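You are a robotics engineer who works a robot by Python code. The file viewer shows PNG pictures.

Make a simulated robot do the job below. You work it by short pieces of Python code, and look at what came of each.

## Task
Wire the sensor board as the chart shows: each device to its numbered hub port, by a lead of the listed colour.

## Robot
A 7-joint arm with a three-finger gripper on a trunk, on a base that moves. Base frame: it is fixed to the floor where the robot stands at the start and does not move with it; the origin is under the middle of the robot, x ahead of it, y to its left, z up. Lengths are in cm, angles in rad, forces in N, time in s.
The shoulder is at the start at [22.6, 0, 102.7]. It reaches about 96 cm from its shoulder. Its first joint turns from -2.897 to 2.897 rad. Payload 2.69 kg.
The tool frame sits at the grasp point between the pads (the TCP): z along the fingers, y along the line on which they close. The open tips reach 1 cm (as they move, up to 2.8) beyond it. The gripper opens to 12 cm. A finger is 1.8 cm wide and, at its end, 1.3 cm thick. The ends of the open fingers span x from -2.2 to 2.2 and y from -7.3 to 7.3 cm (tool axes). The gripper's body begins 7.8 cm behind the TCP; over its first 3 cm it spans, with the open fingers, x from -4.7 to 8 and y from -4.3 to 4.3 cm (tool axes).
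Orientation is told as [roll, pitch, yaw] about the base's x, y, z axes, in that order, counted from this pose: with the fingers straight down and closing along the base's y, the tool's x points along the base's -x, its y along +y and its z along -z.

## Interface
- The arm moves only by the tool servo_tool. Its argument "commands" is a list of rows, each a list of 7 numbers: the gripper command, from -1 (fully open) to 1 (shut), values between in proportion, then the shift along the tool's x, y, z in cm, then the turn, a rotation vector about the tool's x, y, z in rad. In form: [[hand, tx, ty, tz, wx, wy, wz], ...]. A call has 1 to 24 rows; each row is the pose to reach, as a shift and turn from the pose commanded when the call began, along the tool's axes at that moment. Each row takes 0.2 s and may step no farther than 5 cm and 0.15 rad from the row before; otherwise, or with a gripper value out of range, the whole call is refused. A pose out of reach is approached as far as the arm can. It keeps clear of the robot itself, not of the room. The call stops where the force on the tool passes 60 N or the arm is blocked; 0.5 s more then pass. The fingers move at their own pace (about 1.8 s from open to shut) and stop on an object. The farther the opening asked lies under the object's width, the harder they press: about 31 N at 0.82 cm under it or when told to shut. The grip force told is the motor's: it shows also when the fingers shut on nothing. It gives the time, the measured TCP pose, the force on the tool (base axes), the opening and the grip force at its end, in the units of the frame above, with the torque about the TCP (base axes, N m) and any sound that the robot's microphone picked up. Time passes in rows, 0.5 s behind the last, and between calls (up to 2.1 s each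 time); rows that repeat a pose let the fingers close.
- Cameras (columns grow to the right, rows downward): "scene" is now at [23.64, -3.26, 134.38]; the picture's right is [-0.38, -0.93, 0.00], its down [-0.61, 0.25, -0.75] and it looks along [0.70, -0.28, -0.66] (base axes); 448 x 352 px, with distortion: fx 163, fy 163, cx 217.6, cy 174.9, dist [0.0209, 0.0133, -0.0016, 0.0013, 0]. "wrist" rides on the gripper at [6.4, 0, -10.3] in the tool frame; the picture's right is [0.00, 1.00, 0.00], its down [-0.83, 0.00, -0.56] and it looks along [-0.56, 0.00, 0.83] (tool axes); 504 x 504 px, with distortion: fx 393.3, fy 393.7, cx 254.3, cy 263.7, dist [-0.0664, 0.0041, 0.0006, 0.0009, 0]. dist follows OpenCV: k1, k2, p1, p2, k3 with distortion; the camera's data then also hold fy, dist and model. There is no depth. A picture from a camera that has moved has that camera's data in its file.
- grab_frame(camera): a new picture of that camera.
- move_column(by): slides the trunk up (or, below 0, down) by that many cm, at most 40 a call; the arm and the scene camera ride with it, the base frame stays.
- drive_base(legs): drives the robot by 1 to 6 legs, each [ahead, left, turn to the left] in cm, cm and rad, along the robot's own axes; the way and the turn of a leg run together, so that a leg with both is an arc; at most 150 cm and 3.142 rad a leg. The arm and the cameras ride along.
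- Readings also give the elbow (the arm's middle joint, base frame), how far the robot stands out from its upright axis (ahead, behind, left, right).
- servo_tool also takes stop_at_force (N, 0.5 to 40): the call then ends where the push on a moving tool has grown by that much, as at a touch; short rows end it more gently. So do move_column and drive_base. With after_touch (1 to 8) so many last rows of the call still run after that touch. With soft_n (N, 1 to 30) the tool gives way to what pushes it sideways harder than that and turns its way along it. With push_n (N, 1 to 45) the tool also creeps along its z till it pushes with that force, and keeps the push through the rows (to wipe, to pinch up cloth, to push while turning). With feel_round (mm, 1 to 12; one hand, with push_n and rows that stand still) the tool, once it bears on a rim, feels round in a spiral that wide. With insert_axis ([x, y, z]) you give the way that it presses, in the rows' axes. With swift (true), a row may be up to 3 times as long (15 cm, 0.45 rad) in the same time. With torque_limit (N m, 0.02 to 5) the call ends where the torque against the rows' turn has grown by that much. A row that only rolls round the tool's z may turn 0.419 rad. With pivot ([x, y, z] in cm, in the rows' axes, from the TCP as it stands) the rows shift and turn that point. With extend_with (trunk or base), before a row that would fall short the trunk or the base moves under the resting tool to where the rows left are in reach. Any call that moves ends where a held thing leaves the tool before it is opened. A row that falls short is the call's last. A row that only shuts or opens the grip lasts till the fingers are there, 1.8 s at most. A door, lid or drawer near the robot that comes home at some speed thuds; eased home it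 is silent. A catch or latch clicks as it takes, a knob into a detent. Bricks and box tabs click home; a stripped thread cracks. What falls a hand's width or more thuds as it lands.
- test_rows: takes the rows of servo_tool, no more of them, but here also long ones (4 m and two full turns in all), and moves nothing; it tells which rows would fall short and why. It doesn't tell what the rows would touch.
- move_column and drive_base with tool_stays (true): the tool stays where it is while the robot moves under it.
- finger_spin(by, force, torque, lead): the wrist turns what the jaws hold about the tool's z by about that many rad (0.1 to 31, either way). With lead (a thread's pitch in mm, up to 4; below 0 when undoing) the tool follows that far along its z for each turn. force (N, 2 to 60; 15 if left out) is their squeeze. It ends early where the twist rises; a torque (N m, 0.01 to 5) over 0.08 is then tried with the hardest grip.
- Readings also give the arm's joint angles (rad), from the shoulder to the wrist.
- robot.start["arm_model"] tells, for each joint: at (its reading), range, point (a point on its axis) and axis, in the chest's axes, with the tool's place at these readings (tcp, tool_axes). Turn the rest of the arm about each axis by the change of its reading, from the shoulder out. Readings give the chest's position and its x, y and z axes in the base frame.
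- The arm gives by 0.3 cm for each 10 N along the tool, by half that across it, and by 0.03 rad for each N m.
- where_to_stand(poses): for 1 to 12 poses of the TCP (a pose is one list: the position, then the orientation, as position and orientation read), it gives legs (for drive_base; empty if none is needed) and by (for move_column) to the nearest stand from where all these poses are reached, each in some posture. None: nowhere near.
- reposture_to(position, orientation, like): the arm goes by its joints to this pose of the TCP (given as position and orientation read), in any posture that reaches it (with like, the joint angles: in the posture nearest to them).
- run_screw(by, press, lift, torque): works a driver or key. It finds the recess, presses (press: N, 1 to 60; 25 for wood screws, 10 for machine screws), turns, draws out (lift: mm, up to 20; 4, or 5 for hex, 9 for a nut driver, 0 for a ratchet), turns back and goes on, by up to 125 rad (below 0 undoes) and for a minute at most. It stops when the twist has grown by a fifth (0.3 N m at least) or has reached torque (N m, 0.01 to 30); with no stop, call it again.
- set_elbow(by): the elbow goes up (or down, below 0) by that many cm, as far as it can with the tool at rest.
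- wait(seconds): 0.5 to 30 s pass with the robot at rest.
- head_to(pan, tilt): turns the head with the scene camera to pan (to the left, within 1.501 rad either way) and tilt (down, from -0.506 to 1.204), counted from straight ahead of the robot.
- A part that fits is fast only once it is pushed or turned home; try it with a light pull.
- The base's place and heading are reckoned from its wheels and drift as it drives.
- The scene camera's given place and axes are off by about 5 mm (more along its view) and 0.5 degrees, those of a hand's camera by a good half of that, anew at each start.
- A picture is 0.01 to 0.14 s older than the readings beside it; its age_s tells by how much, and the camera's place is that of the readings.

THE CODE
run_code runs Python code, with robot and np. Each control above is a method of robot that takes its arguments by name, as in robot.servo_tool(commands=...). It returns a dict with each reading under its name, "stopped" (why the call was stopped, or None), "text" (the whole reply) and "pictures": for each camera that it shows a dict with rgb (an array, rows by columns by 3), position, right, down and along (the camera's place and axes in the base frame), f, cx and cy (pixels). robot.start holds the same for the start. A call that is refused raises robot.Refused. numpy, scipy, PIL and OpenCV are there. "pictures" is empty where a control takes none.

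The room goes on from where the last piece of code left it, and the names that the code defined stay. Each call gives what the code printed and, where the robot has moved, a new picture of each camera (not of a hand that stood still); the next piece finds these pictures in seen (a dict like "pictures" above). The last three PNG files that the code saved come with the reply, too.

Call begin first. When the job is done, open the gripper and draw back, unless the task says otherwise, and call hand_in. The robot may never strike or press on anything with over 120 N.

Request:
begin()

```text
The code runs in /workdir/runs/start0.
t: 0.0
position: [48.16, 18.6, 108.01]
orientation: [-0.001, 0.0, 0.0]
force: [1.2, -0.1, -0.3]
torque: [0.02, -0.01, -0.01]
finger_gap: 12.0
gripper_force: 0.1
joint angles: [-1.773, 1.906, 0.897, 2.072, -2.231, -1.939, -0.543]
elbow: [18.47, 33.05, 116.47]
trunk travel left (down, up): [-60.4, 0.9]
robot x, y, heading: [0.05, 0.07, -0.0]
stands out: [53.1, 30.6, 40.8, 30.6]
chest position: [12.63, -0.05, 102.66]
chest axes: [[1.0, 0.0, 0.0], [0.0, 1.0, 0.0], [0.0, 0.0, 1.0]]
head pan, tilt: [-0.384, 0.721]
at 0 s; pictures: scene, wrist
```

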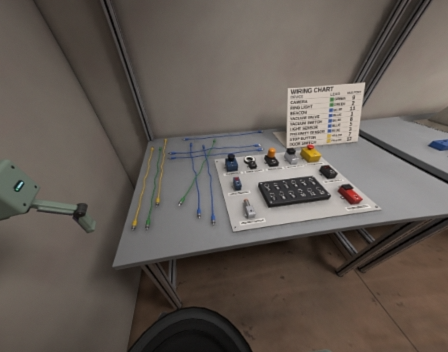

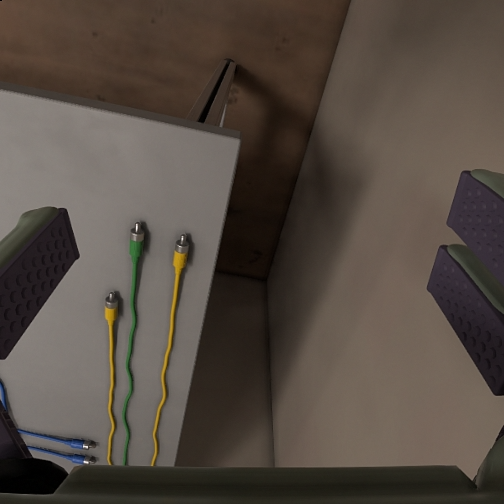

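```python
import time, os
s=robot.start
for k,v in s.items():
    if k!='pictures': print(k, v)
for c,p in s['pictures'].items():
    print(c,{k:v for k,v in p.items() if k!='rgb'})
from PIL import Image
im=Image.fromarray(s['pictures']['scene']['rgb'])
im.crop((100,60,448,290)).resize((348*4,230*4),Image.LANCZOS).save('a.png')
print(os.listdir('.'))
```

```text
stopped None
text t: 0.0
position: [48.16, 18.6, 108.01]
orientation: [-0.001, 0.0, 0.0]
force: [1.2, -0.1, -0.3]
torque: [0.02, -0.01, -0.01]
finger_gap: 12.0
gripper_force: 0.1
joint angles: [-1.773, 1.906, 0.897, 2.072, -2.231, -1.939, -0.543]
elbow: [18.47, 33.05, 116.47]
trunk travel left (down, up): [-60.4, 0.9]
robot x, y, heading: [0.05, 0.07, -0.0]
stands out: [53.1, 30.6, 40.8, 30.6]
chest position: [12.63, -0.05, 102.66]
chest axes: [[1.0, 0.0, 0.0], [0.0, 1.0, 0.0], [0.0, 0.0, 1.0]]
head pan, tilt: [-0.384, 0.721]
t 0.0
position [48.16, 18.6, 108.01]
orientation [-0.001, 0.0, 0.0]
force [1.2, -0.1, -0.3]
torque [0.02, -0.01, -0.01]
finger_gap 12.0
gripper_force 0.1
joint angles [-1.773, 1.906, 0.897, 2.072, -2.231, -1.939, -0.543]
elbow [18.47, 33.05, 116.47]
trunk travel left (down, up) [-60.4, 0.9]
robot x, y, heading [0.05, 0.07, -0.0]
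stands out [53.1, 30.6, 40.8, 30.6]
chest position [12.63, -0.05, 102.66]
chest axes [[1.0, 0.0, 0.0], [0.0, 1.0, 0.0], [0.0, 0.0, 1.0]]
head pan, tilt [-0.384, 0.721]
arm_model {'at': [-1.77343, 1.90503, 0.89692, 2.07153, -2.22966, -1.93889, -0.54367], 'range': [[-2.86234, 2.86234], [-1.15192, 2.16421], [-2.56563, 2.56563], [0.03491, 2.56563], [-2.86234, 2.86234], [-2.00713, 2.00713], [-3.00197, 3.00197]], 'point': [[10.0, 0.0, 10.0], [10.0, 0.0, 0.0], [7.95, 9.99, 3.54], [6.0, 33.16, 13.89], [15.98, 30.4, 20.05], [35.54, 18.59, 28.85], [35.53, 18.59, 21.85]], 'axis': [[0.0, 0.0, -1.0], [0.9795, 0.2013, 0.0], [-0.1902, 0.9253, 0.3281], [0.5597, 0.3767, -0.7381], [0.7989, -0.4821, 0.3597], [-0.5169, -0.856, 0.0006], [-0.0004, -0.0005, -1.0]], 'slides': [False, False, False, False, False, False, False], 'tcp': [35.53, 18.58, 5.31], 'tool_axes': [[-1.0, -0.0004, 0.0004], [-0.0004, 1.0, -0.0005], [-0.0004, -0.0005, -1.0]]}
scene {'position': array([ 23.64,  -3.26, 134.38]), 'right': array([-0.3751, -0.927 ,  0.    ]), 'down': array([-0.6119,  0.2476, -0.7511]), 'along': array([ 0.6963, -0.2818, -0.6601]), 'f': 163.0, 'cx': 217.6, 'cy': 174.9, 'fy': 163.0, 'dist': array([ 0.0209,  0.0133, -0.0016,  0.0013,  0.    ]), 'model': 'radial', 'age_s': 0.042}
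wrist {'position': array([ 41.86,  18.47, 118.37]), 'right': array([-0.0049,  1.    , -0.0019]), 'down': array([0.8305, 0.0052, 0.5569]), 'along': array([ 0.5569,  0.0012, -0.8305]), 'f': 393.3, 'cx': 254.3, 'cy': 263.7, 'fy': 393.7, 'dist': array([-0.0664,  0.0041,  0.0006,  0.0009,  0.    ]), 'model': 'radial', 'age_s': 0.028}
['now.json', '.link', '.new', 'a.png', '.mark', '.shown', 'printed.txt', 'pics']
at 0 s; pictures: a.png
```

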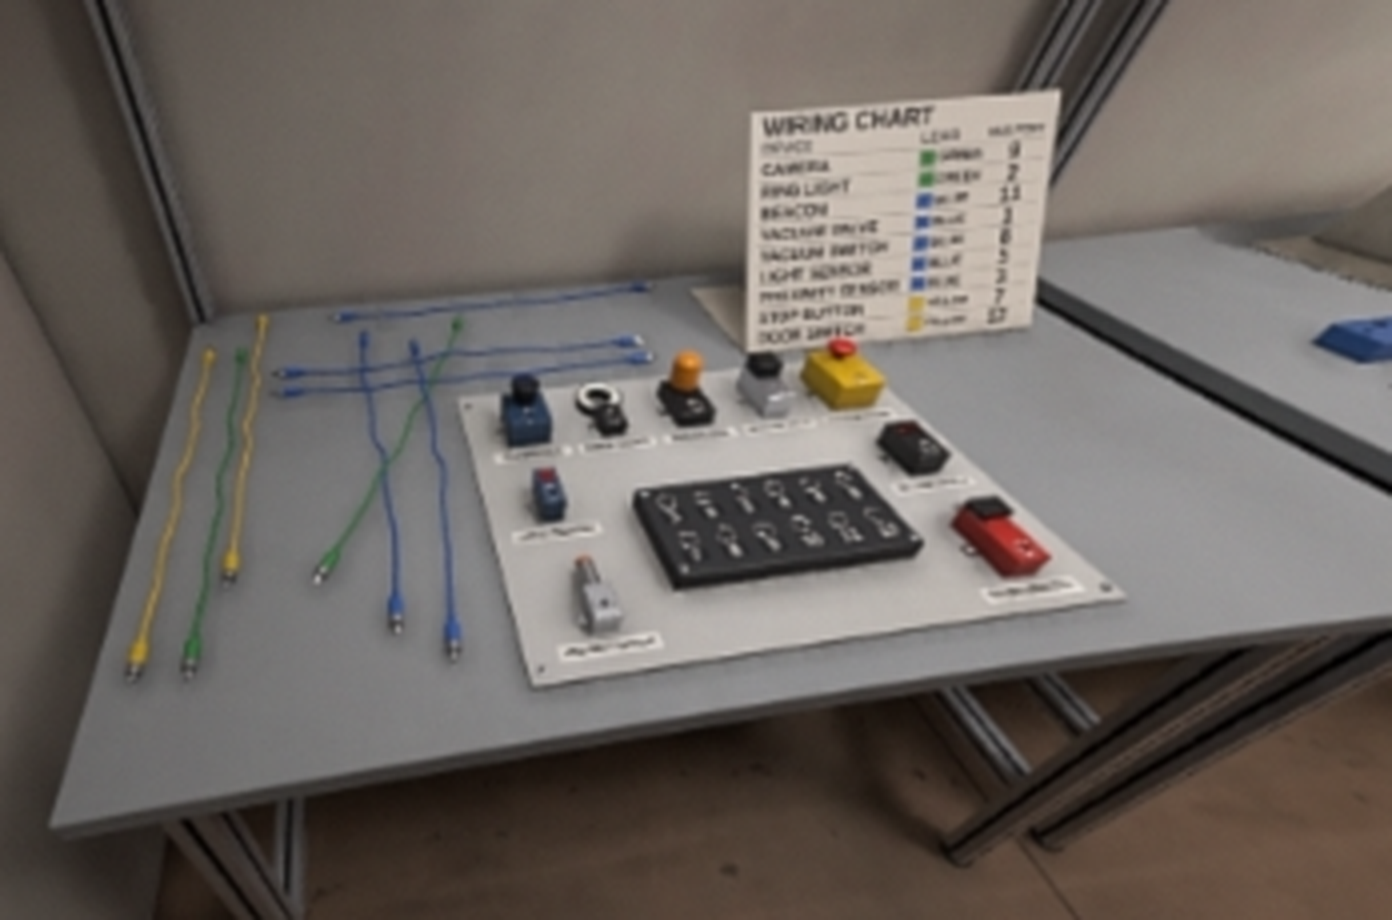

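```python
lib = r'''
import numpy as np, cv2, time, pickle
from PIL import Image, ImageDraw
from scipy.spatial.transform import Rotation as Rot
R0=np.diag([-1.,1.,-1.])
def ori2R(o): return Rot.from_euler('xyz',o).as_matrix()@R0
def R2ori(R): return Rot.from_matrix(R@R0.T).as_euler('xyz')
def Kof(p): return np.array([[p['f'],0,p['cx']],[0,p['fy'],p['cy']],[0,0,1.]])
def Rcam(p): return np.array([p['right'],p['down'],p['along']],float).T
def ray(p,u,v):
    x=cv2.undistortPoints(np.array([[[u,v]]],float),Kof(p),np.array(p['dist'],float))[0,0]
    d=Rcam(p)@np.array([x[0],x[1],1.]); return np.array(p['position'],float),d/np.linalg.norm(d)
def onz(p,u,v,z):
    o,d=ray(p,u,v); return o+d*(z-o[2])/d[2]
def proj(p,X):
    X=np.atleast_2d(np.array(X,float)); Xc=(X-np.array(p['position']))@Rcam(p)
    x=Xc[:,0]/Xc[:,2]; y=Xc[:,1]/Xc[:,2]; k1,k2,p1,p2,k3=p['dist']; r2=x*x+y*y
    f=1+k1*r2+k2*r2*r2+k3*r2**3
    xd=x*f+2*p1*x*y+p2*(r2+2*x*x); yd=y*f+p1*(r2+2*y*y)+2*p2*x*y
    return np.stack([p['f']*xd+p['cx'],p['fy']*yd+p['cy']],1)
def tri(obs):
    A=np.zeros((3,3));b=np.zeros(3);rs=[ray(*o) for o in obs]
    for o,d in rs:
        M=np.eye(3)-np.outer(d,d);A+=M;b+=M@o
    X=np.linalg.solve(A,b)
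    return X,[float(np.linalg.norm(np.cross(X-o,d))) for o,d in rs]
def crop(p,box,s,name=None,grid=0,gain=1.0):
    rgb=p['rgb'] if isinstance(p,dict) else p
    if gain!=1.0: rgb=(255*(rgb/255.)**(1/gain)).astype(np.uint8)
    im=Image.fromarray(rgb).crop(box); im=im.resize((int(im.width*s),int(im.height*s)),Image.BICUBIC)
    if grid:
        d=ImageDraw.Draw(im)
        for u in range((box[0]//grid+1)*grid,box[2],grid):
            x=(u-box[0]+.5)*s; d.line([(x,0),(x,8)],fill=(255,0,0)); d.text((x+2,8),str(u),fill=(255,0,0))
        for v in range((box[1]//grid+1)*grid,box[3],grid):
            y=(v-box[1]+.5)*s; d.line([(0,y),(8,y)],fill=(255,0,0)); d.text((10,y-5),str(v),fill=(255,0,0))
    if name: im.save(name)
    return im
np.set_printoptions(precision=3,suppress=True,linewidth=160)
'''
open('lib.py','w').write(lib); exec(lib)
S=s['pictures']['scene'];W=s['pictures']['wrist']
print(tri([(S,100+52/4-.5,60+826/4-.5),(W,240,138)]))
print(tri([(S,100+133/4-.5,60+670/4-.5),(W,183,243)]))
print(tri([(S,100+188/4-.5,60+668/4-.5),(W,137,232)]))
print(tri([(S,100+230/4-.5,60+575/4-.5),(W,111,300)]))
crop(W,(0,180,252,470),4,'a.png',20)
```

```text
(array([51.505, 17.268, 84.493]), [0.09169005517210022, 0.09169005517212002])
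(array([61.233, 11.651, 85.885]), [0.046385236329844315, 0.046385236329841546])
(array([59.834,  7.456, 85.957]), [0.19155090966172497, 0.19155090966173166])
(array([68.363,  3.191, 85.917]), [0.020540512781927776, 0.020540512781914898])
at 0 s; pictures: a.png
```

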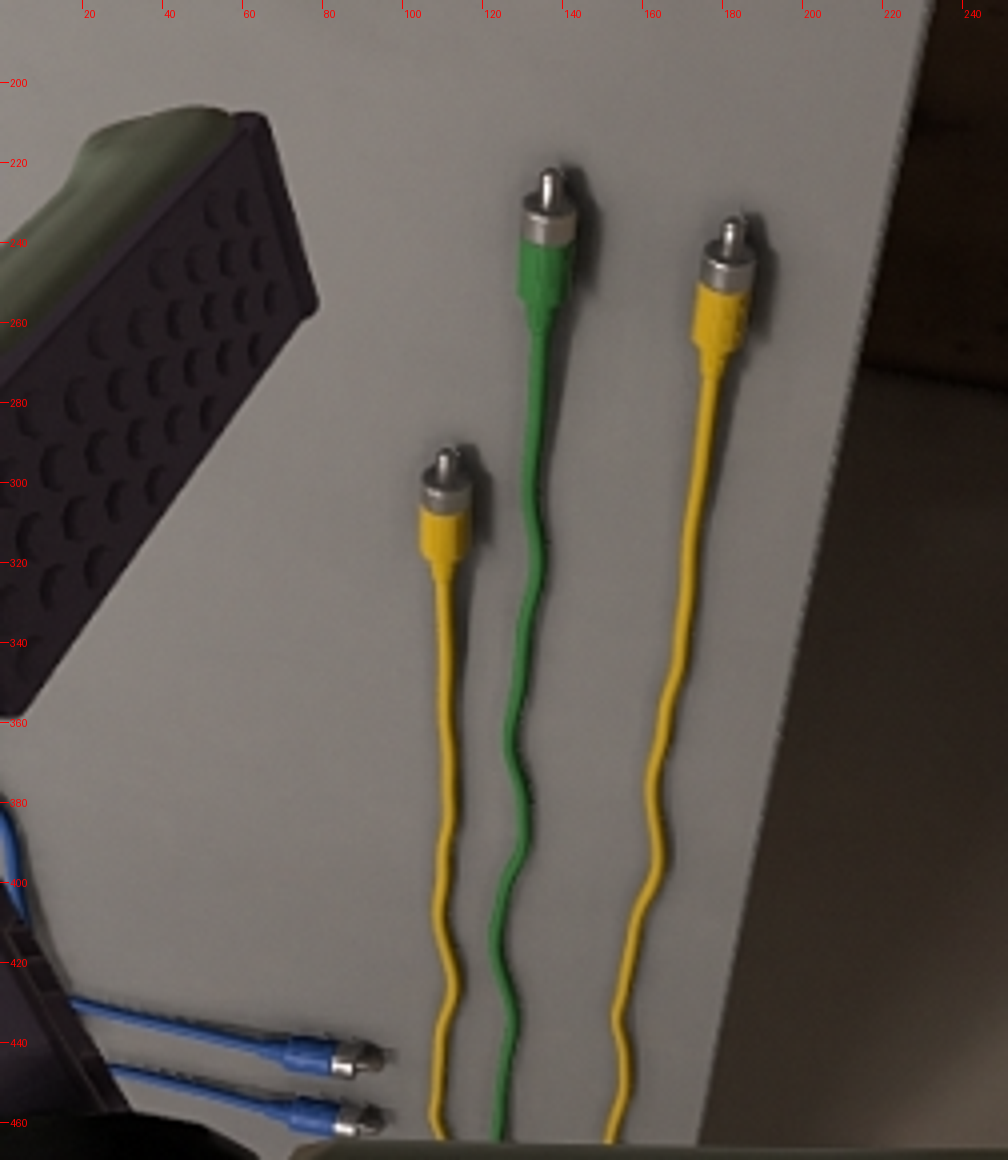

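```python
lib2=r'''
def ortho(p,x0,x1,y0,y1,z,res=10,name=None,grid=10,gain=1.0):
    # up = +x, left = +y
    H=int((x1-x0)*res);Wd=int((y1-y0)*res)
    xs=x1-(np.arange(H)+.5)/res; ys=y1-(np.arange(Wd)+.5)/res
    X,Y=np.meshgrid(xs,ys,indexing='ij'); P=np.stack([X.ravel(),Y.ravel(),np.full(X.size,z)],1)
    uv=proj(p,P); Xc=(P-np.array(p['position']))@Rcam(p)
    bad=(Xc[:,2]<1)|(np.hypot(Xc[:,0],Xc[:,1])/np.maximum(Xc[:,2],1e-3)>(1.2 if p['f']>300 else 2))
    uv[bad]=-10
    uv=uv.reshape(H,Wd,2).astype(np.float32)
    rgb=p['rgb']
    if gain!=1.0: rgb=(255*(rgb/255.)**(1/gain)).astype(np.uint8)
    out=cv2.remap(rgb,uv[...,0],uv[...,1],cv2.INTER_CUBIC)
    im=Image.fromarray(out)
    if grid:
        d=ImageDraw.Draw(im)
        for x in np.arange(np.ceil(x0/grid)*grid,x1,grid):
            r=(x1-x)*res; d.text((2,r-5),'%g'%x,fill=(255,0,0))
            for y in np.arange(np.ceil(y0/grid)*grid,y1,grid):
                c=(y1-y)*res; d.line([(c-3,r),(c+3,r)],fill=(255,0,0)); d.line([(c,r-3),(c,r+3)],fill=(255,0,0))
        for y in np.arange(np.ceil(y0/grid)*grid,y1,grid):
            d.text(((y1-y)*res-6,2),'%g'%y,fill=(255,0,0))
    if name: im.save(name)
    return im
'''
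open('lib2.py','w').write(lib2); exec(lib2)
ortho(S,10,130,-120,40,85.3,8,'a.png')
```

```text
at 0 s; pictures: a.png
```

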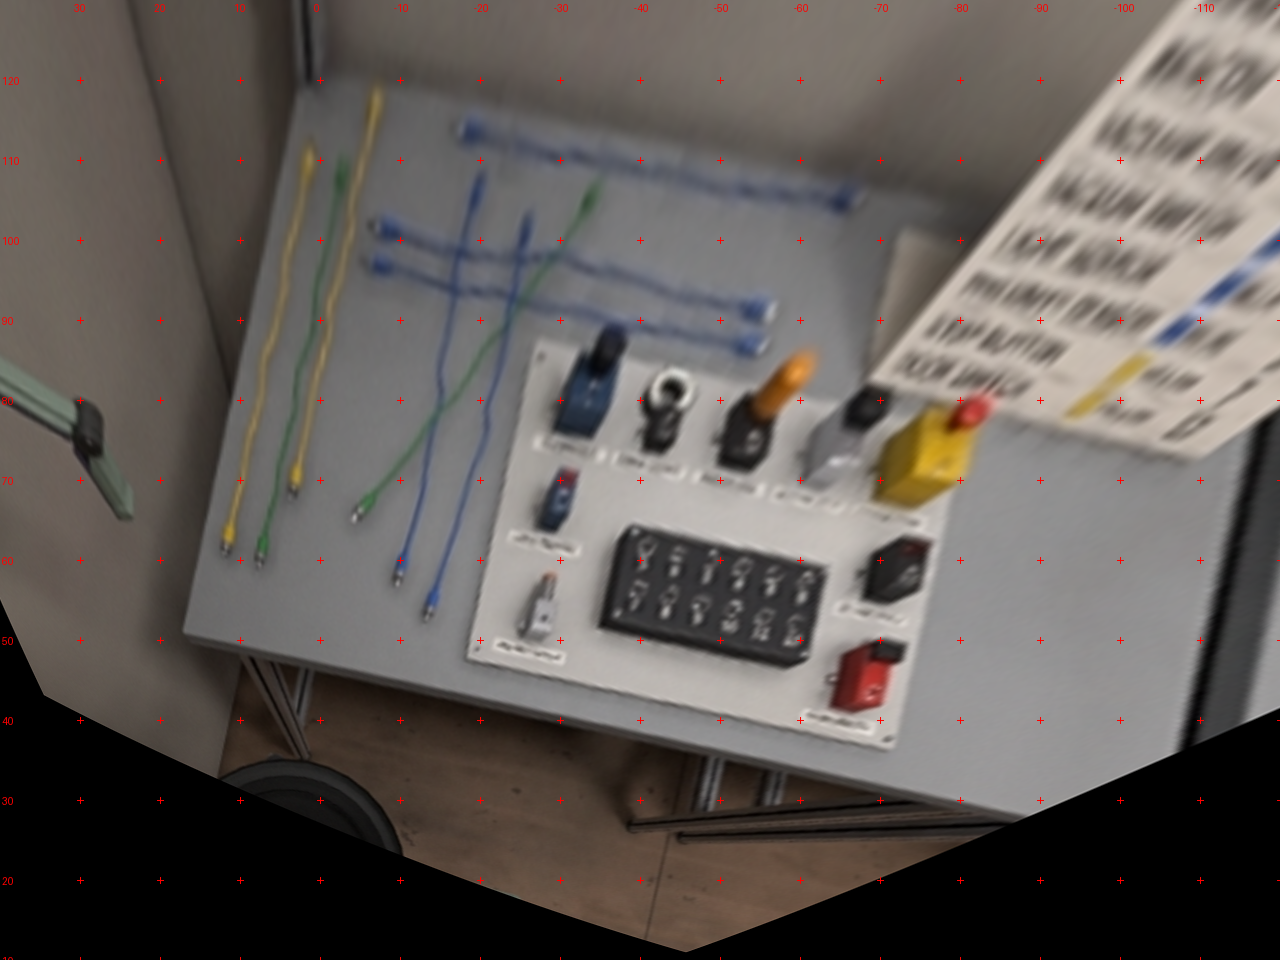

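```python
lib3=r'''
class St: pass
st=St(); st.r=None; st.hand=-1.0
def upd(r):
    st.r=r; st.p=np.array(r['position'],float); st.R=ori2R(r['orientation']); return r
def show(r=None):
    r=r or st.r
    print('t',r['t'],'pos',r['position'],'ori',r['orientation'],'F',r['force'],'T',r['torque'],'gap',r['finger_gap'],'gf',r['gripper_force'])
    print('   q',r['joint angles'],'elb',r['elbow'],'base',r['robot x, y, heading'],'trunk',r['trunk travel left (down, up)'],'STOP',r['stopped'])
    known=set(robot.start.keys())
    for k in r:
        if k not in known: print('   +',k,r[k])
    for ln in r['text'].split('\n'):
        if ln.split(':')[0] not in r: print('   >',ln)
def g2h(gap): return float(np.clip(1-gap/6.,-1,1))
def rel(p,R,hand,p0=None,R0_=None):
    p0=st.p if p0 is None else p0; Rb=st.R if R0_ is None else R0_
    return [float(hand)]+[float(x) for x in Rb.T@(np.array(p)-p0)]+[float(x) for x in Rot.from_matrix(Rb.T@R).as_rotvec()]
def path(wps,step=4.0,astep=0.12):
    out=[];p=st.p;R=st.R
    for p1,R1 in wps:
        p1=np.array(p1,float); R1=R if R1 is None else R1
        w=Rot.from_matrix(R.T@R1).as_rotvec()
        n=max(1,int(np.ceil(max(np.linalg.norm(p1-p)/step,np.linalg.norm(w)/astep))))
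        for i in range(1,n+1): out.append((p+(p1-p)*i/n,R@Rot.from_rotvec(w*i/n).as_matrix()))
        p,R=p1,R1
    return out
def go(wps,hand=None,step=4.0,astep=0.12,hold=0,**kw):
    if hand is not None: st.hand=hand
    P=path(wps,step,astep); P+=[P[-1]]*hold
    i=0
    while i<len(P):
        n=min(24 if len(P)-i<=24 else 20,len(P)-i)
        while n>1 and np.linalg.norm(Rot.from_matrix(st.R.T@P[i+n-1][1]).as_rotvec())>2.0: n-=1
        ch=P[i:i+n]; i+=n
        r=upd(robot.servo_tool(commands=[rel(p,R,st.hand) for p,R in ch],**kw))
        if r['stopped']: print('STOPPED:',r['stopped']); return r
        e=np.linalg.norm(st.p-ch[-1][0]); ea=np.linalg.norm(Rot.from_matrix(st.R.T@ch[-1][1]).as_rotvec())
        if e>1.0 or ea>0.06:
            print('SHORT by',round(e,2),round(ea,3)); 
            if i<len(P): return r
    return r
def mv(p=None,R=None,**kw):
    return go([(st.p if p is None else p,R)],**kw)
def test(wps):
    r=robot.test_rows(commands=[rel(p,st.R if R is None else R,st.hand) for p,R in wps]); print(r['text']); return r
def Rz(a): return Rot.from_rotvec([0,0,a]).as_matrix()
def Ry(a): return Rot.from_rotvec([0,a,0]).as_matrix()
def Rx(a): return Rot.from_rotvec([a,0,0]).as_matrix()
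def RR(yaw,pitch=0,roll=0): return ori2R([roll,pitch,yaw])
def wr():
    p=robot.grab_frame(camera='wrist')['pictures']['wrist']; p['tp']=st.p.copy(); p['tR']=st.R.copy(); return p
def sc():
    return robot.grab_frame(camera='scene')['pictures']['scene']
'''
open('lib3.py','w').write(lib3); exec(lib3)
upd(robot.start)
ims=[]
for pan,tilt in [(0.8,0.5),(-0.384,1.2),(-1.3,0.7),(-0.3,0.0)]:
    r=upd(robot.head_to(pan=pan,tilt=tilt)); ims.append(sc()['rgb'])
show()
Image.fromarray(np.vstack([np.hstack(ims[:2]),np.hstack(ims[2:])])).resize((1344,1056),Image.LANCZOS).save('a.png')
upd(robot.head_to(pan=-0.384,tilt=0.72));
```

```text
t 6.9 pos [48.16, 18.6, 108.01] ori [-0.001, 0.0, 0.0] F [-0.9, 0.2, 0.5] T [0.0, 0.0, 0.01] gap 12.0 gf 0.0
   q [-1.773, 1.906, 0.897, 2.072, -2.231, -1.939, -0.543] elb [18.47, 33.05, 116.47] base [0.05, 0.07, -0.0] trunk [-60.4, 0.9] STOP None
at 8 s; pictures: scene, wrist, a.png
```

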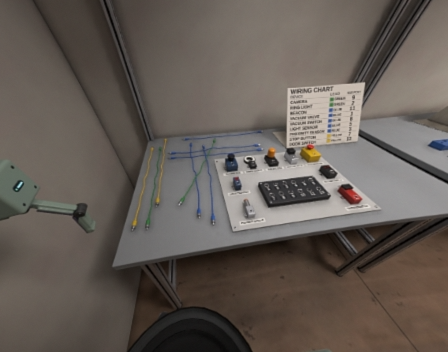

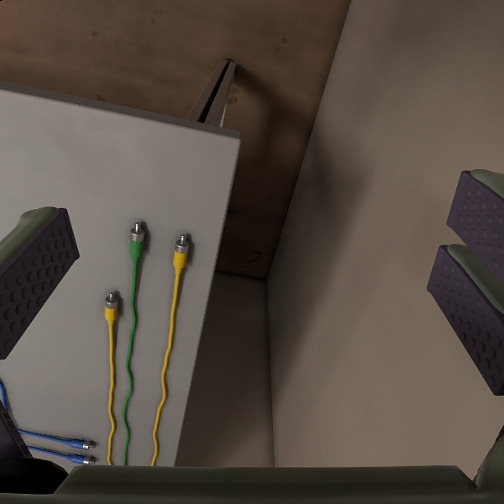

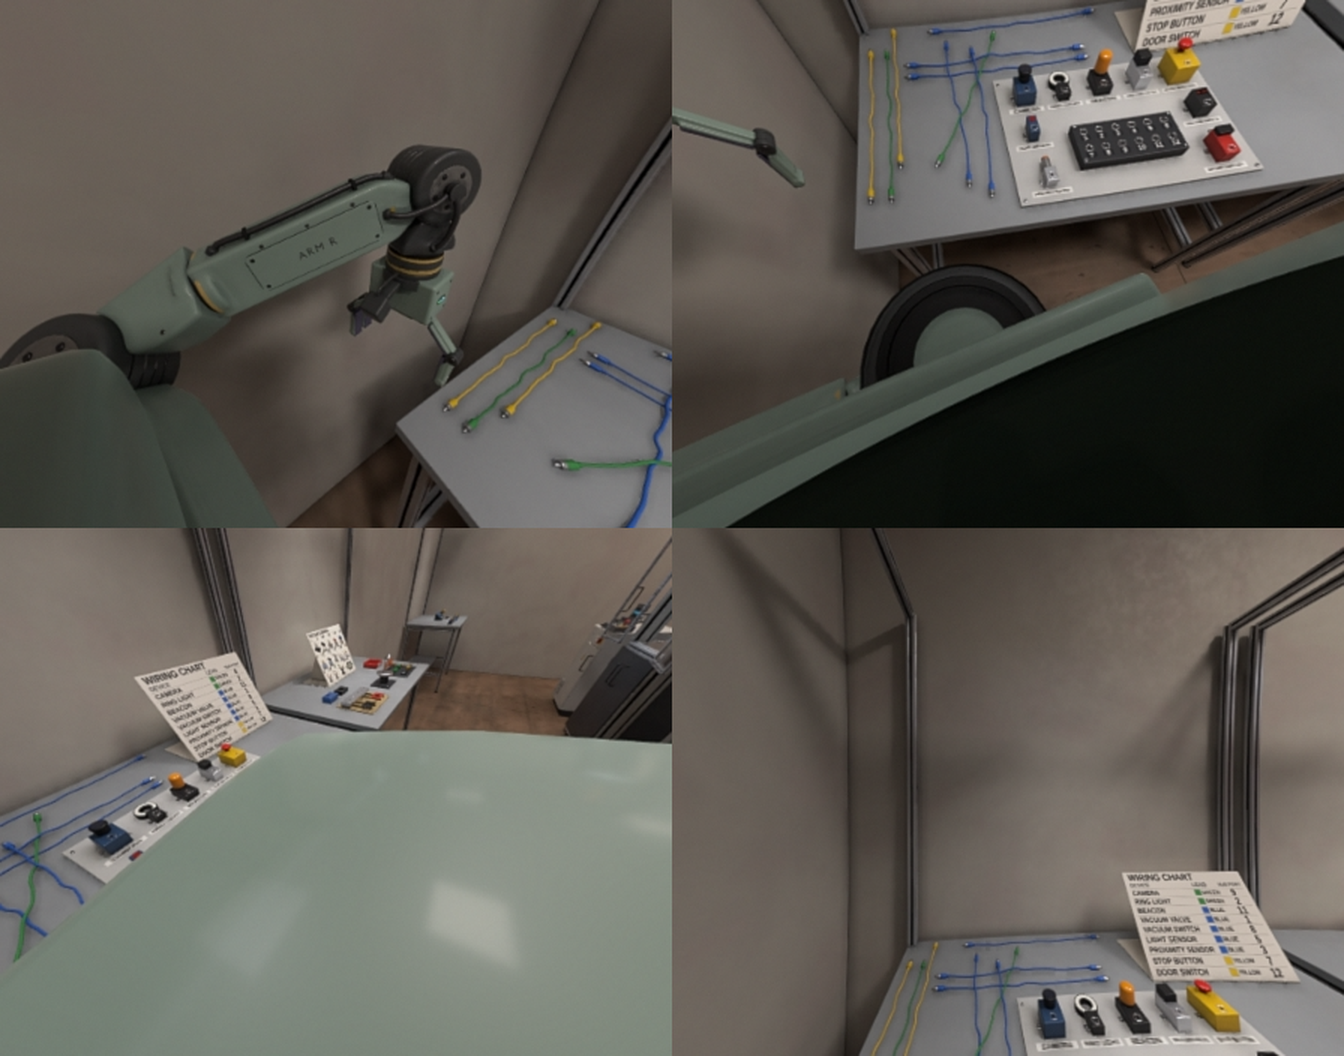

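```python
print(onz(W,268,280,0),onz(W,350,0,0),onz(W,215,272,0),onz(W,231,62,0))
for uv in [(240,138),(0,90),(176,464)]: print(onz(W,*uv,85.2))
test([([55,-10,112],RR(-0.2)),([50,-45,112],RR(-0.2)),([60,-60,112],RR(-0.4))])
```

```text
[128.51   23.784   0.   ] [39.789 42.704  0.   ] [124.996   4.196   0.   ] [54.891 11.909  0.   ]
[51.385 17.248 85.2  ]
[47.244 -2.244 85.2  ]
[102.478   6.239  85.2  ]
would fall short: row 3 (row 3: joint 6 at its end (1 is at the shoulder); short by 6.0 cm and 0.07 rad; no clear posture reaches the last pose from here; it does with the base 0.0 cm ahead and -20.0 to the left; it does with the tool turned by [-0.489, -0.192, 0.0] rad about the base axes; with extend_with the robot looks for a place from which the rows are in reach)
at 8 s; pictures: scene, wrist
```

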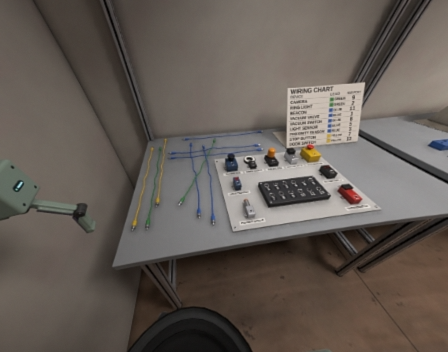

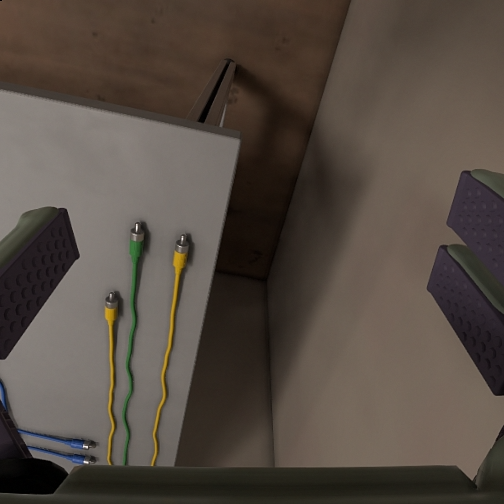

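```python
r=go([([55,-10,112],RR(-0.21)),([52,-42,110],RR(-0.21))]); show()
p=wr(); Image.fromarray(p['rgb'][::-1,::-1]).resize((1260,1260),Image.LANCZOS).save('a.png'); P1=p
```

```text
t 12.2 pos [52.01, -41.82, 109.61] ori [0.004, 0.001, -0.206] F [0.8, 0.4, -0.6] T [-0.04, 0.0, 0.0] gap 12.0 gf 0.1
   q [0.143, 2.094, 1.335, 1.403, -2.068, -1.862, -1.477] elb [52.71, -7.63, 121.47] base [0.05, 0.07, -0.0] trunk [-60.4, 0.9] STOP None
   + joints allow a turn about the tool's z of [4.538, -1.571]
at 12 s; pictures: scene, wrist, a.png
```

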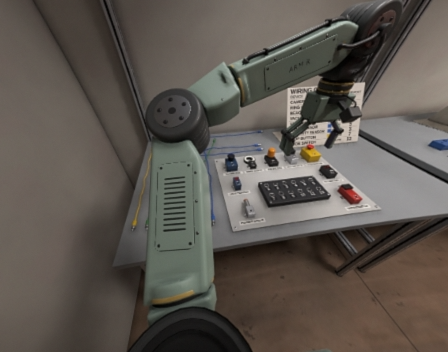

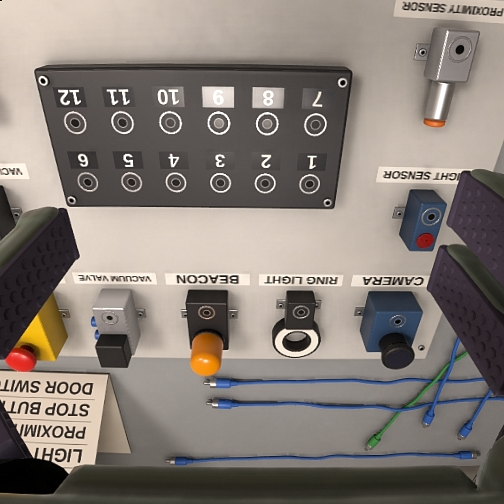

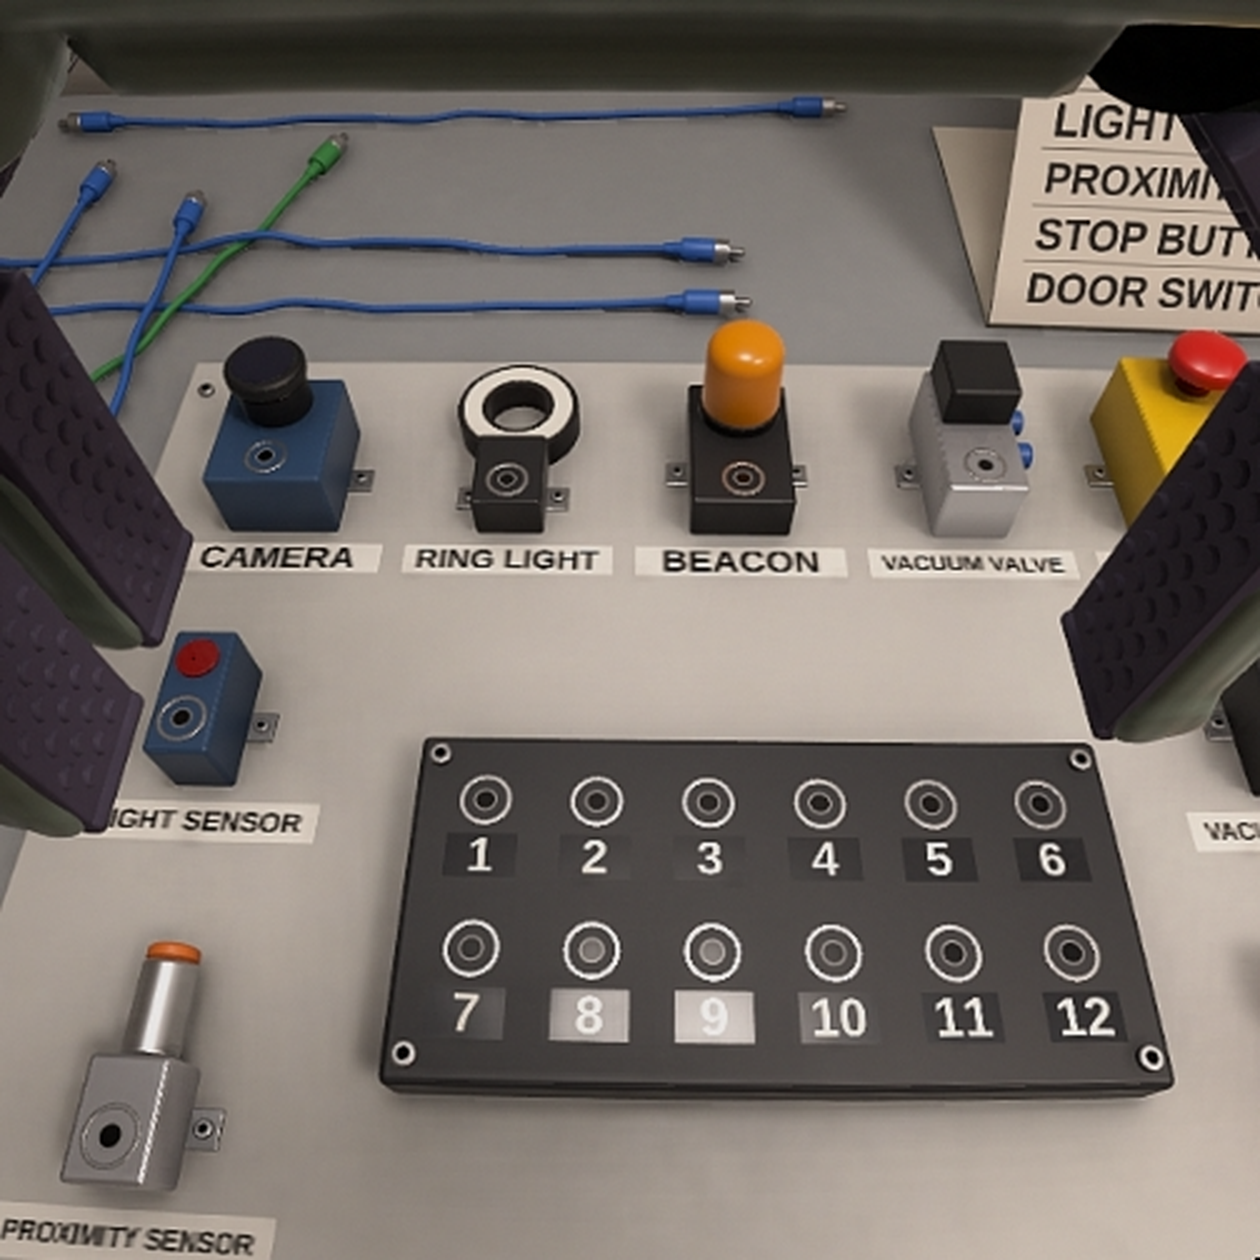

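```python
wp=[([50,-55,110],RR(-0.35,-0.05,-0.35))]
test(wp)
r=go(wp); show()
p=wr(); Image.fromarray(p['rgb'][::-1,::-1]).resize((1260,1260),Image.LANCZOS).save('a.png'); P2=p
wp=[([52,-62,112],RR(-0.7,-0.45,-0.25))]
test(wp)
r=go(wp); show()
p=wr(); Image.fromarray(p['rgb'][::-1,::-1]).resize((1260,1260),Image.LANCZOS).save('b.png'); P3=p
```

```text
every row is in reach
t 13.5 pos [50.15, -54.85, 110.41] ori [-0.352, -0.054, -0.349] F [0.0, -0.2, -0.1] T [-0.05, -0.01, 0.04] gap 12.0 gf 0.0
   q [0.335, 1.965, 1.264, 1.236, -1.897, -1.618, -1.34] elb [52.31, -14.07, 117.56] base [0.05, 0.07, -0.0] trunk [-60.4, 0.9] STOP None
   + joints allow a turn about the tool's z of [4.363, -1.745]
every row is in reach
t 14.9 pos [51.64, -62.03, 112.1] ori [-0.251, -0.445, -0.705] F [-0.4, -0.4, -0.3] T [0.01, -0.01, 0.01] gap 12.0 gf 0.1
   q [0.503, 1.943, 1.248, 1.126, -1.562, -1.553, -0.927] elb [50.05, -18.73, 116.91] base [0.05, 0.07, -0.0] trunk [-60.4, 0.9] STOP None
   + joints allow a turn about the tool's z of [3.84, -2.094]
at 15 s; pictures: scene, wrist, a.png, b.png
```

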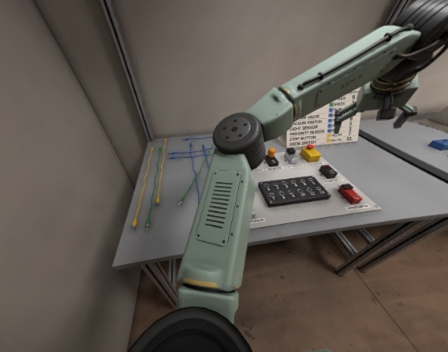

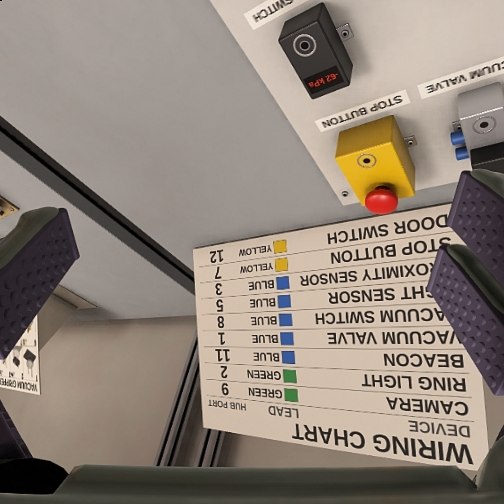

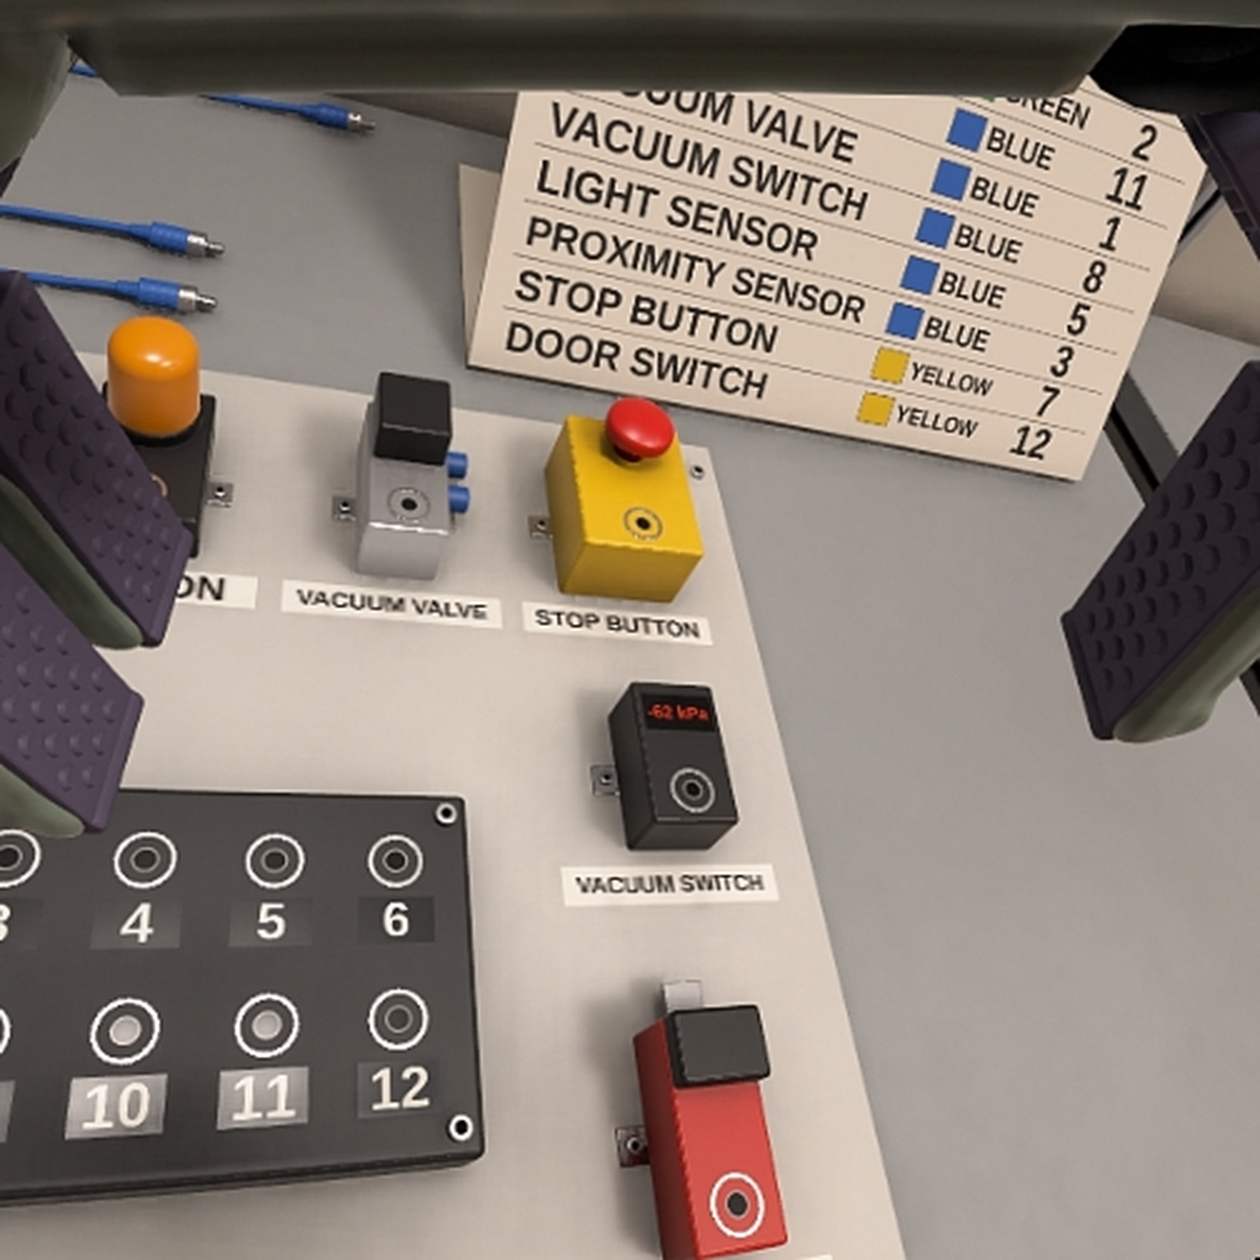

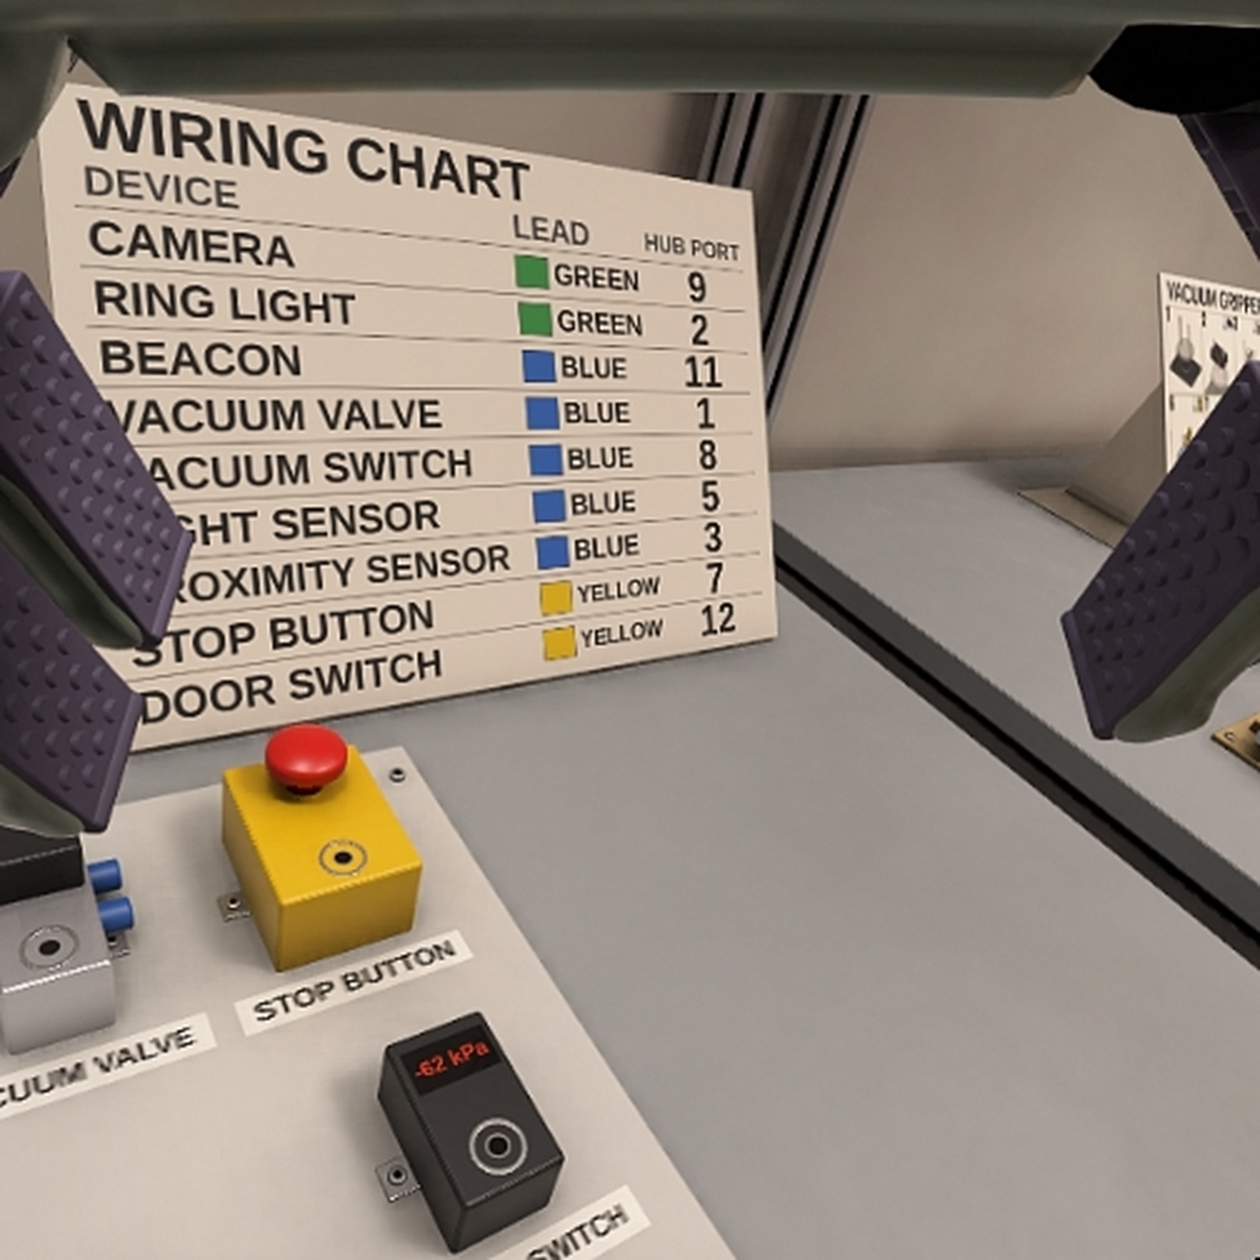

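```python
lib4=r'''
AM=robot.start['arm_model']
A_at=np.array(AM['at']);A_rng=np.array(AM['range']);A_pt=np.array(AM['point']);A_ax=np.array(AM['axis']);A_ax/=np.linalg.norm(A_ax,axis=1)[:,None]
A_tcp=np.array(AM['tcp']);A_R=Rot.from_matrix(np.array(AM['tool_axes']).T).as_matrix()
def rodr(a,t):
    K=np.array([[0,-a[2],a[1]],[a[2],0,-a[0]],[-a[1],a[0],0]]); return np.eye(3)+np.sin(t)*K+(1-np.cos(t))*K@K
def fkc(q):
    R=np.eye(3);t=np.zeros(3);pts=[];axs=[]
    for i in range(7):
        pts.append(R@A_pt[i]+t);axs.append(R@A_ax[i])
        Ri=rodr(A_ax[i],q[i]-A_at[i]); t=t+R@(A_pt[i]-Ri@A_pt[i]); R=R@Ri
    return R@A_tcp+t,R@A_R,np.array(pts),np.array(axs)
def chest(r=None):
    r=r or st.r; return np.array(r['chest position']),np.array(r['chest axes']).T
def fk(q,ch=None):
    c,C=ch or chest(); p,R,pts,axs=fkc(q); return C@p+c,C@R,pts@C.T+c
def ik(p,R,q0,ch=None,it=60,margin=0.03,center=0.0):
    c,C=ch or chest(); pt=C.T@(np.array(p)-c);Rt=C.T@R;q=np.array(q0,float)
    lo=A_rng[:,0]+margin;hi=A_rng[:,1]-margin;mid=(lo+hi)/2;half=(hi-lo)/2
    for k in range(it):
        pp,RR_,pts,axs=fkc(q)
        e=np.r_[(pt-pp)/30,cv2.Rodrigues(Rt@RR_.T)[0].ravel()]
        if np.linalg.norm(e)<1e-4 and (center==0 or k>it//2): break
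        J=np.vstack([np.cross(axs,pp-pts).T/30,axs.T])
        w=np.ones(7)
        for _ in range(3):
            Jw=J*w; Jp=Jw.T@np.linalg.inv(Jw@Jw.T+1e-4*np.eye(6)); dq=w*(Jp@e)
            bad=((q>=hi-1e-6)&(dq>0))|((q<=lo+1e-6)&(dq<0))
            if not bad.any(): break
            w[bad]=0
        if center and k<it//2:
            g=-((q-mid)/half)**7*center; dq+=w*((np.eye(7)-Jp@Jw)@(g*w))
        m=np.abs(dq).max()
        if m>0.4: dq*=0.4/m
        q=np.clip(q+dq,lo,hi)
    pp,RR_,pts,axs=fkc(q)
    return q,np.linalg.norm(pt-pp)+30*np.linalg.norm(cv2.Rodrigues(Rt@RR_.T)[0]),pts@C.T+c
'''
open('lib4.py','w').write(lib4); exec(lib4)
p,R,pts=fk(st.r['joint angles']); print(p,st.p,R2ori(R),st.r['orientation']); print(pts)
print(fkc(np.zeros(7)))
def f(u,v): return (503-((u+.5)/2.5-.5),503-((v+.5)/2.5-.5))
TO=np.array([51.4,17.25,0]);TY=-0.212
def toT(X): return Rz(-TY)@(np.array(X)-TO)
for n,obs in dict(p4=[(P1,*f(820,803)),(P2,*f(145,859))],p6=[(P1,*f(1040,804)),(P2,*f(395,860))],p12=[(P1,*f(1071,952)),(P2,*f(398,1018))],
   valve=[(P1,*f(986,464)),(P2,*f(409,504)),(P3,*f(49,947))],stop=[(P2,*f(643,523)),(P3,*f(343,857))],vsw=[(P2,*f(692,789)),(P3,*f(498,1145))],
   bcorner=[(P2,*f(708,448)),(P3,*f(401,746))],chartTL=[(P3,*f(63,84)),(S,100+752/4,60+111/4)],chartTR=[(P3,*f(752,191)),(S,100+1060/4,60+89/4)],chartBR=[(P3,*f(778,636)),(P2,*f(1077,480))],
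   pin=[(P1,*f(750,302)),(P2,*f(216,303))]).items():
    X,e=tri(obs); print(n,X,toT(X),np.round(e,2))
```

```text
[ 51.635 -62.112 112.084] [ 51.64 -62.03 112.1 ] [-0.253 -0.445 -0.706] [-0.251, -0.445, -0.705]
[[ 22.618   0.04  112.572]
 [ 22.62    0.04  102.572]
 [ 31.429  -4.81  106.498]
 [ 50.03  -18.86  116.713]
 [ 51.722 -29.4   122.3  ]
 [ 47.979 -51.269 132.656]
 [ 49.065 -54.487 126.535]]
(array([  9.987,  -0.014, -95.545]), array([[-1., -0.,  0.],
       [-0.,  1., -0.],
       [-0., -0., -1.]]), array([[ 10.   ,   0.   ,  10.   ],
       [ 10.   ,   0.   ,   0.   ],
       [  9.999,  -0.003, -10.795],
       [ 13.527,  -0.001, -36.001],
       [  9.995,  -0.001, -47.52 ],
       [  9.987,  -0.008, -72.005],
       [  9.98 ,  -0.01 , -79.005]]), array([[ 0.,  0., -1.],
       [ 0., -1.,  0.],
       [ 0.,  0., -1.],
       [ 0., -1.,  0.],
       [-0., -0., -1.],
       [ 0., -1.,  0.],
       [ 0., -0., -1.]]))
p4 [ 56.76  -49.611  89.131] [ 19.309 -64.236  89.131] [0.08 0.08]
p6 [ 55.157 -56.885  89.107] [ 19.272 -71.685  89.107] [0.08 0.08]
p12 [ 50.392 -55.846  89.011] [ 14.395 -71.672  89.011] [0.07 0.07]
valve [ 68.697 -60.347  90.307] [ 33.238 -72.22   90.307] [0.02 0.12 0.1 ]
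stop [ 65.881 -69.216  91.852] [ 32.35  -81.483  91.852] [0.11 0.11]
vsw [ 54.778 -67.169  91.013] [ 21.066 -81.818  91.013] [0.06 0.06]
bcorner [ 72.442 -76.786  88.88 ] [ 40.357 -87.503  88.88 ] [0.13 0.13]
chartTL [ 97.43  -72.461 111.431] [ 63.876 -78.017 111.431] [0.18 0.18]
chartTR [  87.362 -113.43   111.522] [  62.654 -120.188  111.522] [0.25 0.25]
chartBR [  70.553 -105.533   87.218] [  44.559 -116.004   87.218] [0.14 0.14]
pin [ 84.72  -55.349  86.437] [ 47.85  -63.963  86.437] [0.09 0.09]
at 15 s; pictures: none, as the robot has not moved
```

```python
r=go([([52,-25,110],RR(0.0))]); show()
def fromT(X): return Rz(TY)@np.array(X,float)+TO
tgt=fromT([-41,-48,0]); print(tgt)
r=upd(robot.drive_base(legs=[[0,0,-0.212]])); show()
x,y,h=r['robot x, y, heading']
d=Rz(-h)@(tgt-np.array([x,y,0])); print(d)
r=upd(robot.drive_base(legs=[[float(d[0]),float(d[1]),0]])); show()
upd(robot.head_to(pan=0,tilt=0.75));
```

```text
t 17.4 pos [52.35, -24.9, 109.58] ori [-0.005, -0.007, -0.004] F [0.1, -0.3, 0.4] T [-0.01, -0.02, -0.01] gap 12.0 gf 0.1
   q [-0.326, 1.946, 1.004, 1.84, -2.117, -1.962, -1.731] elb [54.45, 7.47, 117.54] base [0.05, 0.07, -0.0] trunk [-60.4, 0.9] STOP None
   + joints allow a turn about the tool's z of [4.712, -1.396]
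[  1.218 -21.048   0.   ]
t 18.7 pos [45.94, -35.37, 109.59] ori [-0.001, -0.006, -0.215] F [0.5, -0.8, -0.1] T [0.0, 0.04, 0.02] gap 12.0 gf 0.0
   q [-0.321, 1.948, 1.007, 1.834, -2.119, -1.965, -1.731] elb [55.05, -3.97, 117.5] base [0.38, -0.1, -0.206] trunk [-60.3, 1.0] STOP None
[  5.105 -20.334   0.   ]
t 21.1 pos [46.88, -56.78, 109.53] ori [-0.003, -0.006, -0.21] F [-0.6, 0.3, 0.0] T [-0.01, -0.01, -0.03] gap 12.0 gf 0.1
   q [-0.323, 1.948, 1.005, 1.836, -2.119, -1.965, -1.731] elb [55.85, -25.33, 117.69] base [0.55, -21.99, -0.206] trunk [-60.3, 1.0] STOP None
at 22 s; pictures: scene, wrist
```

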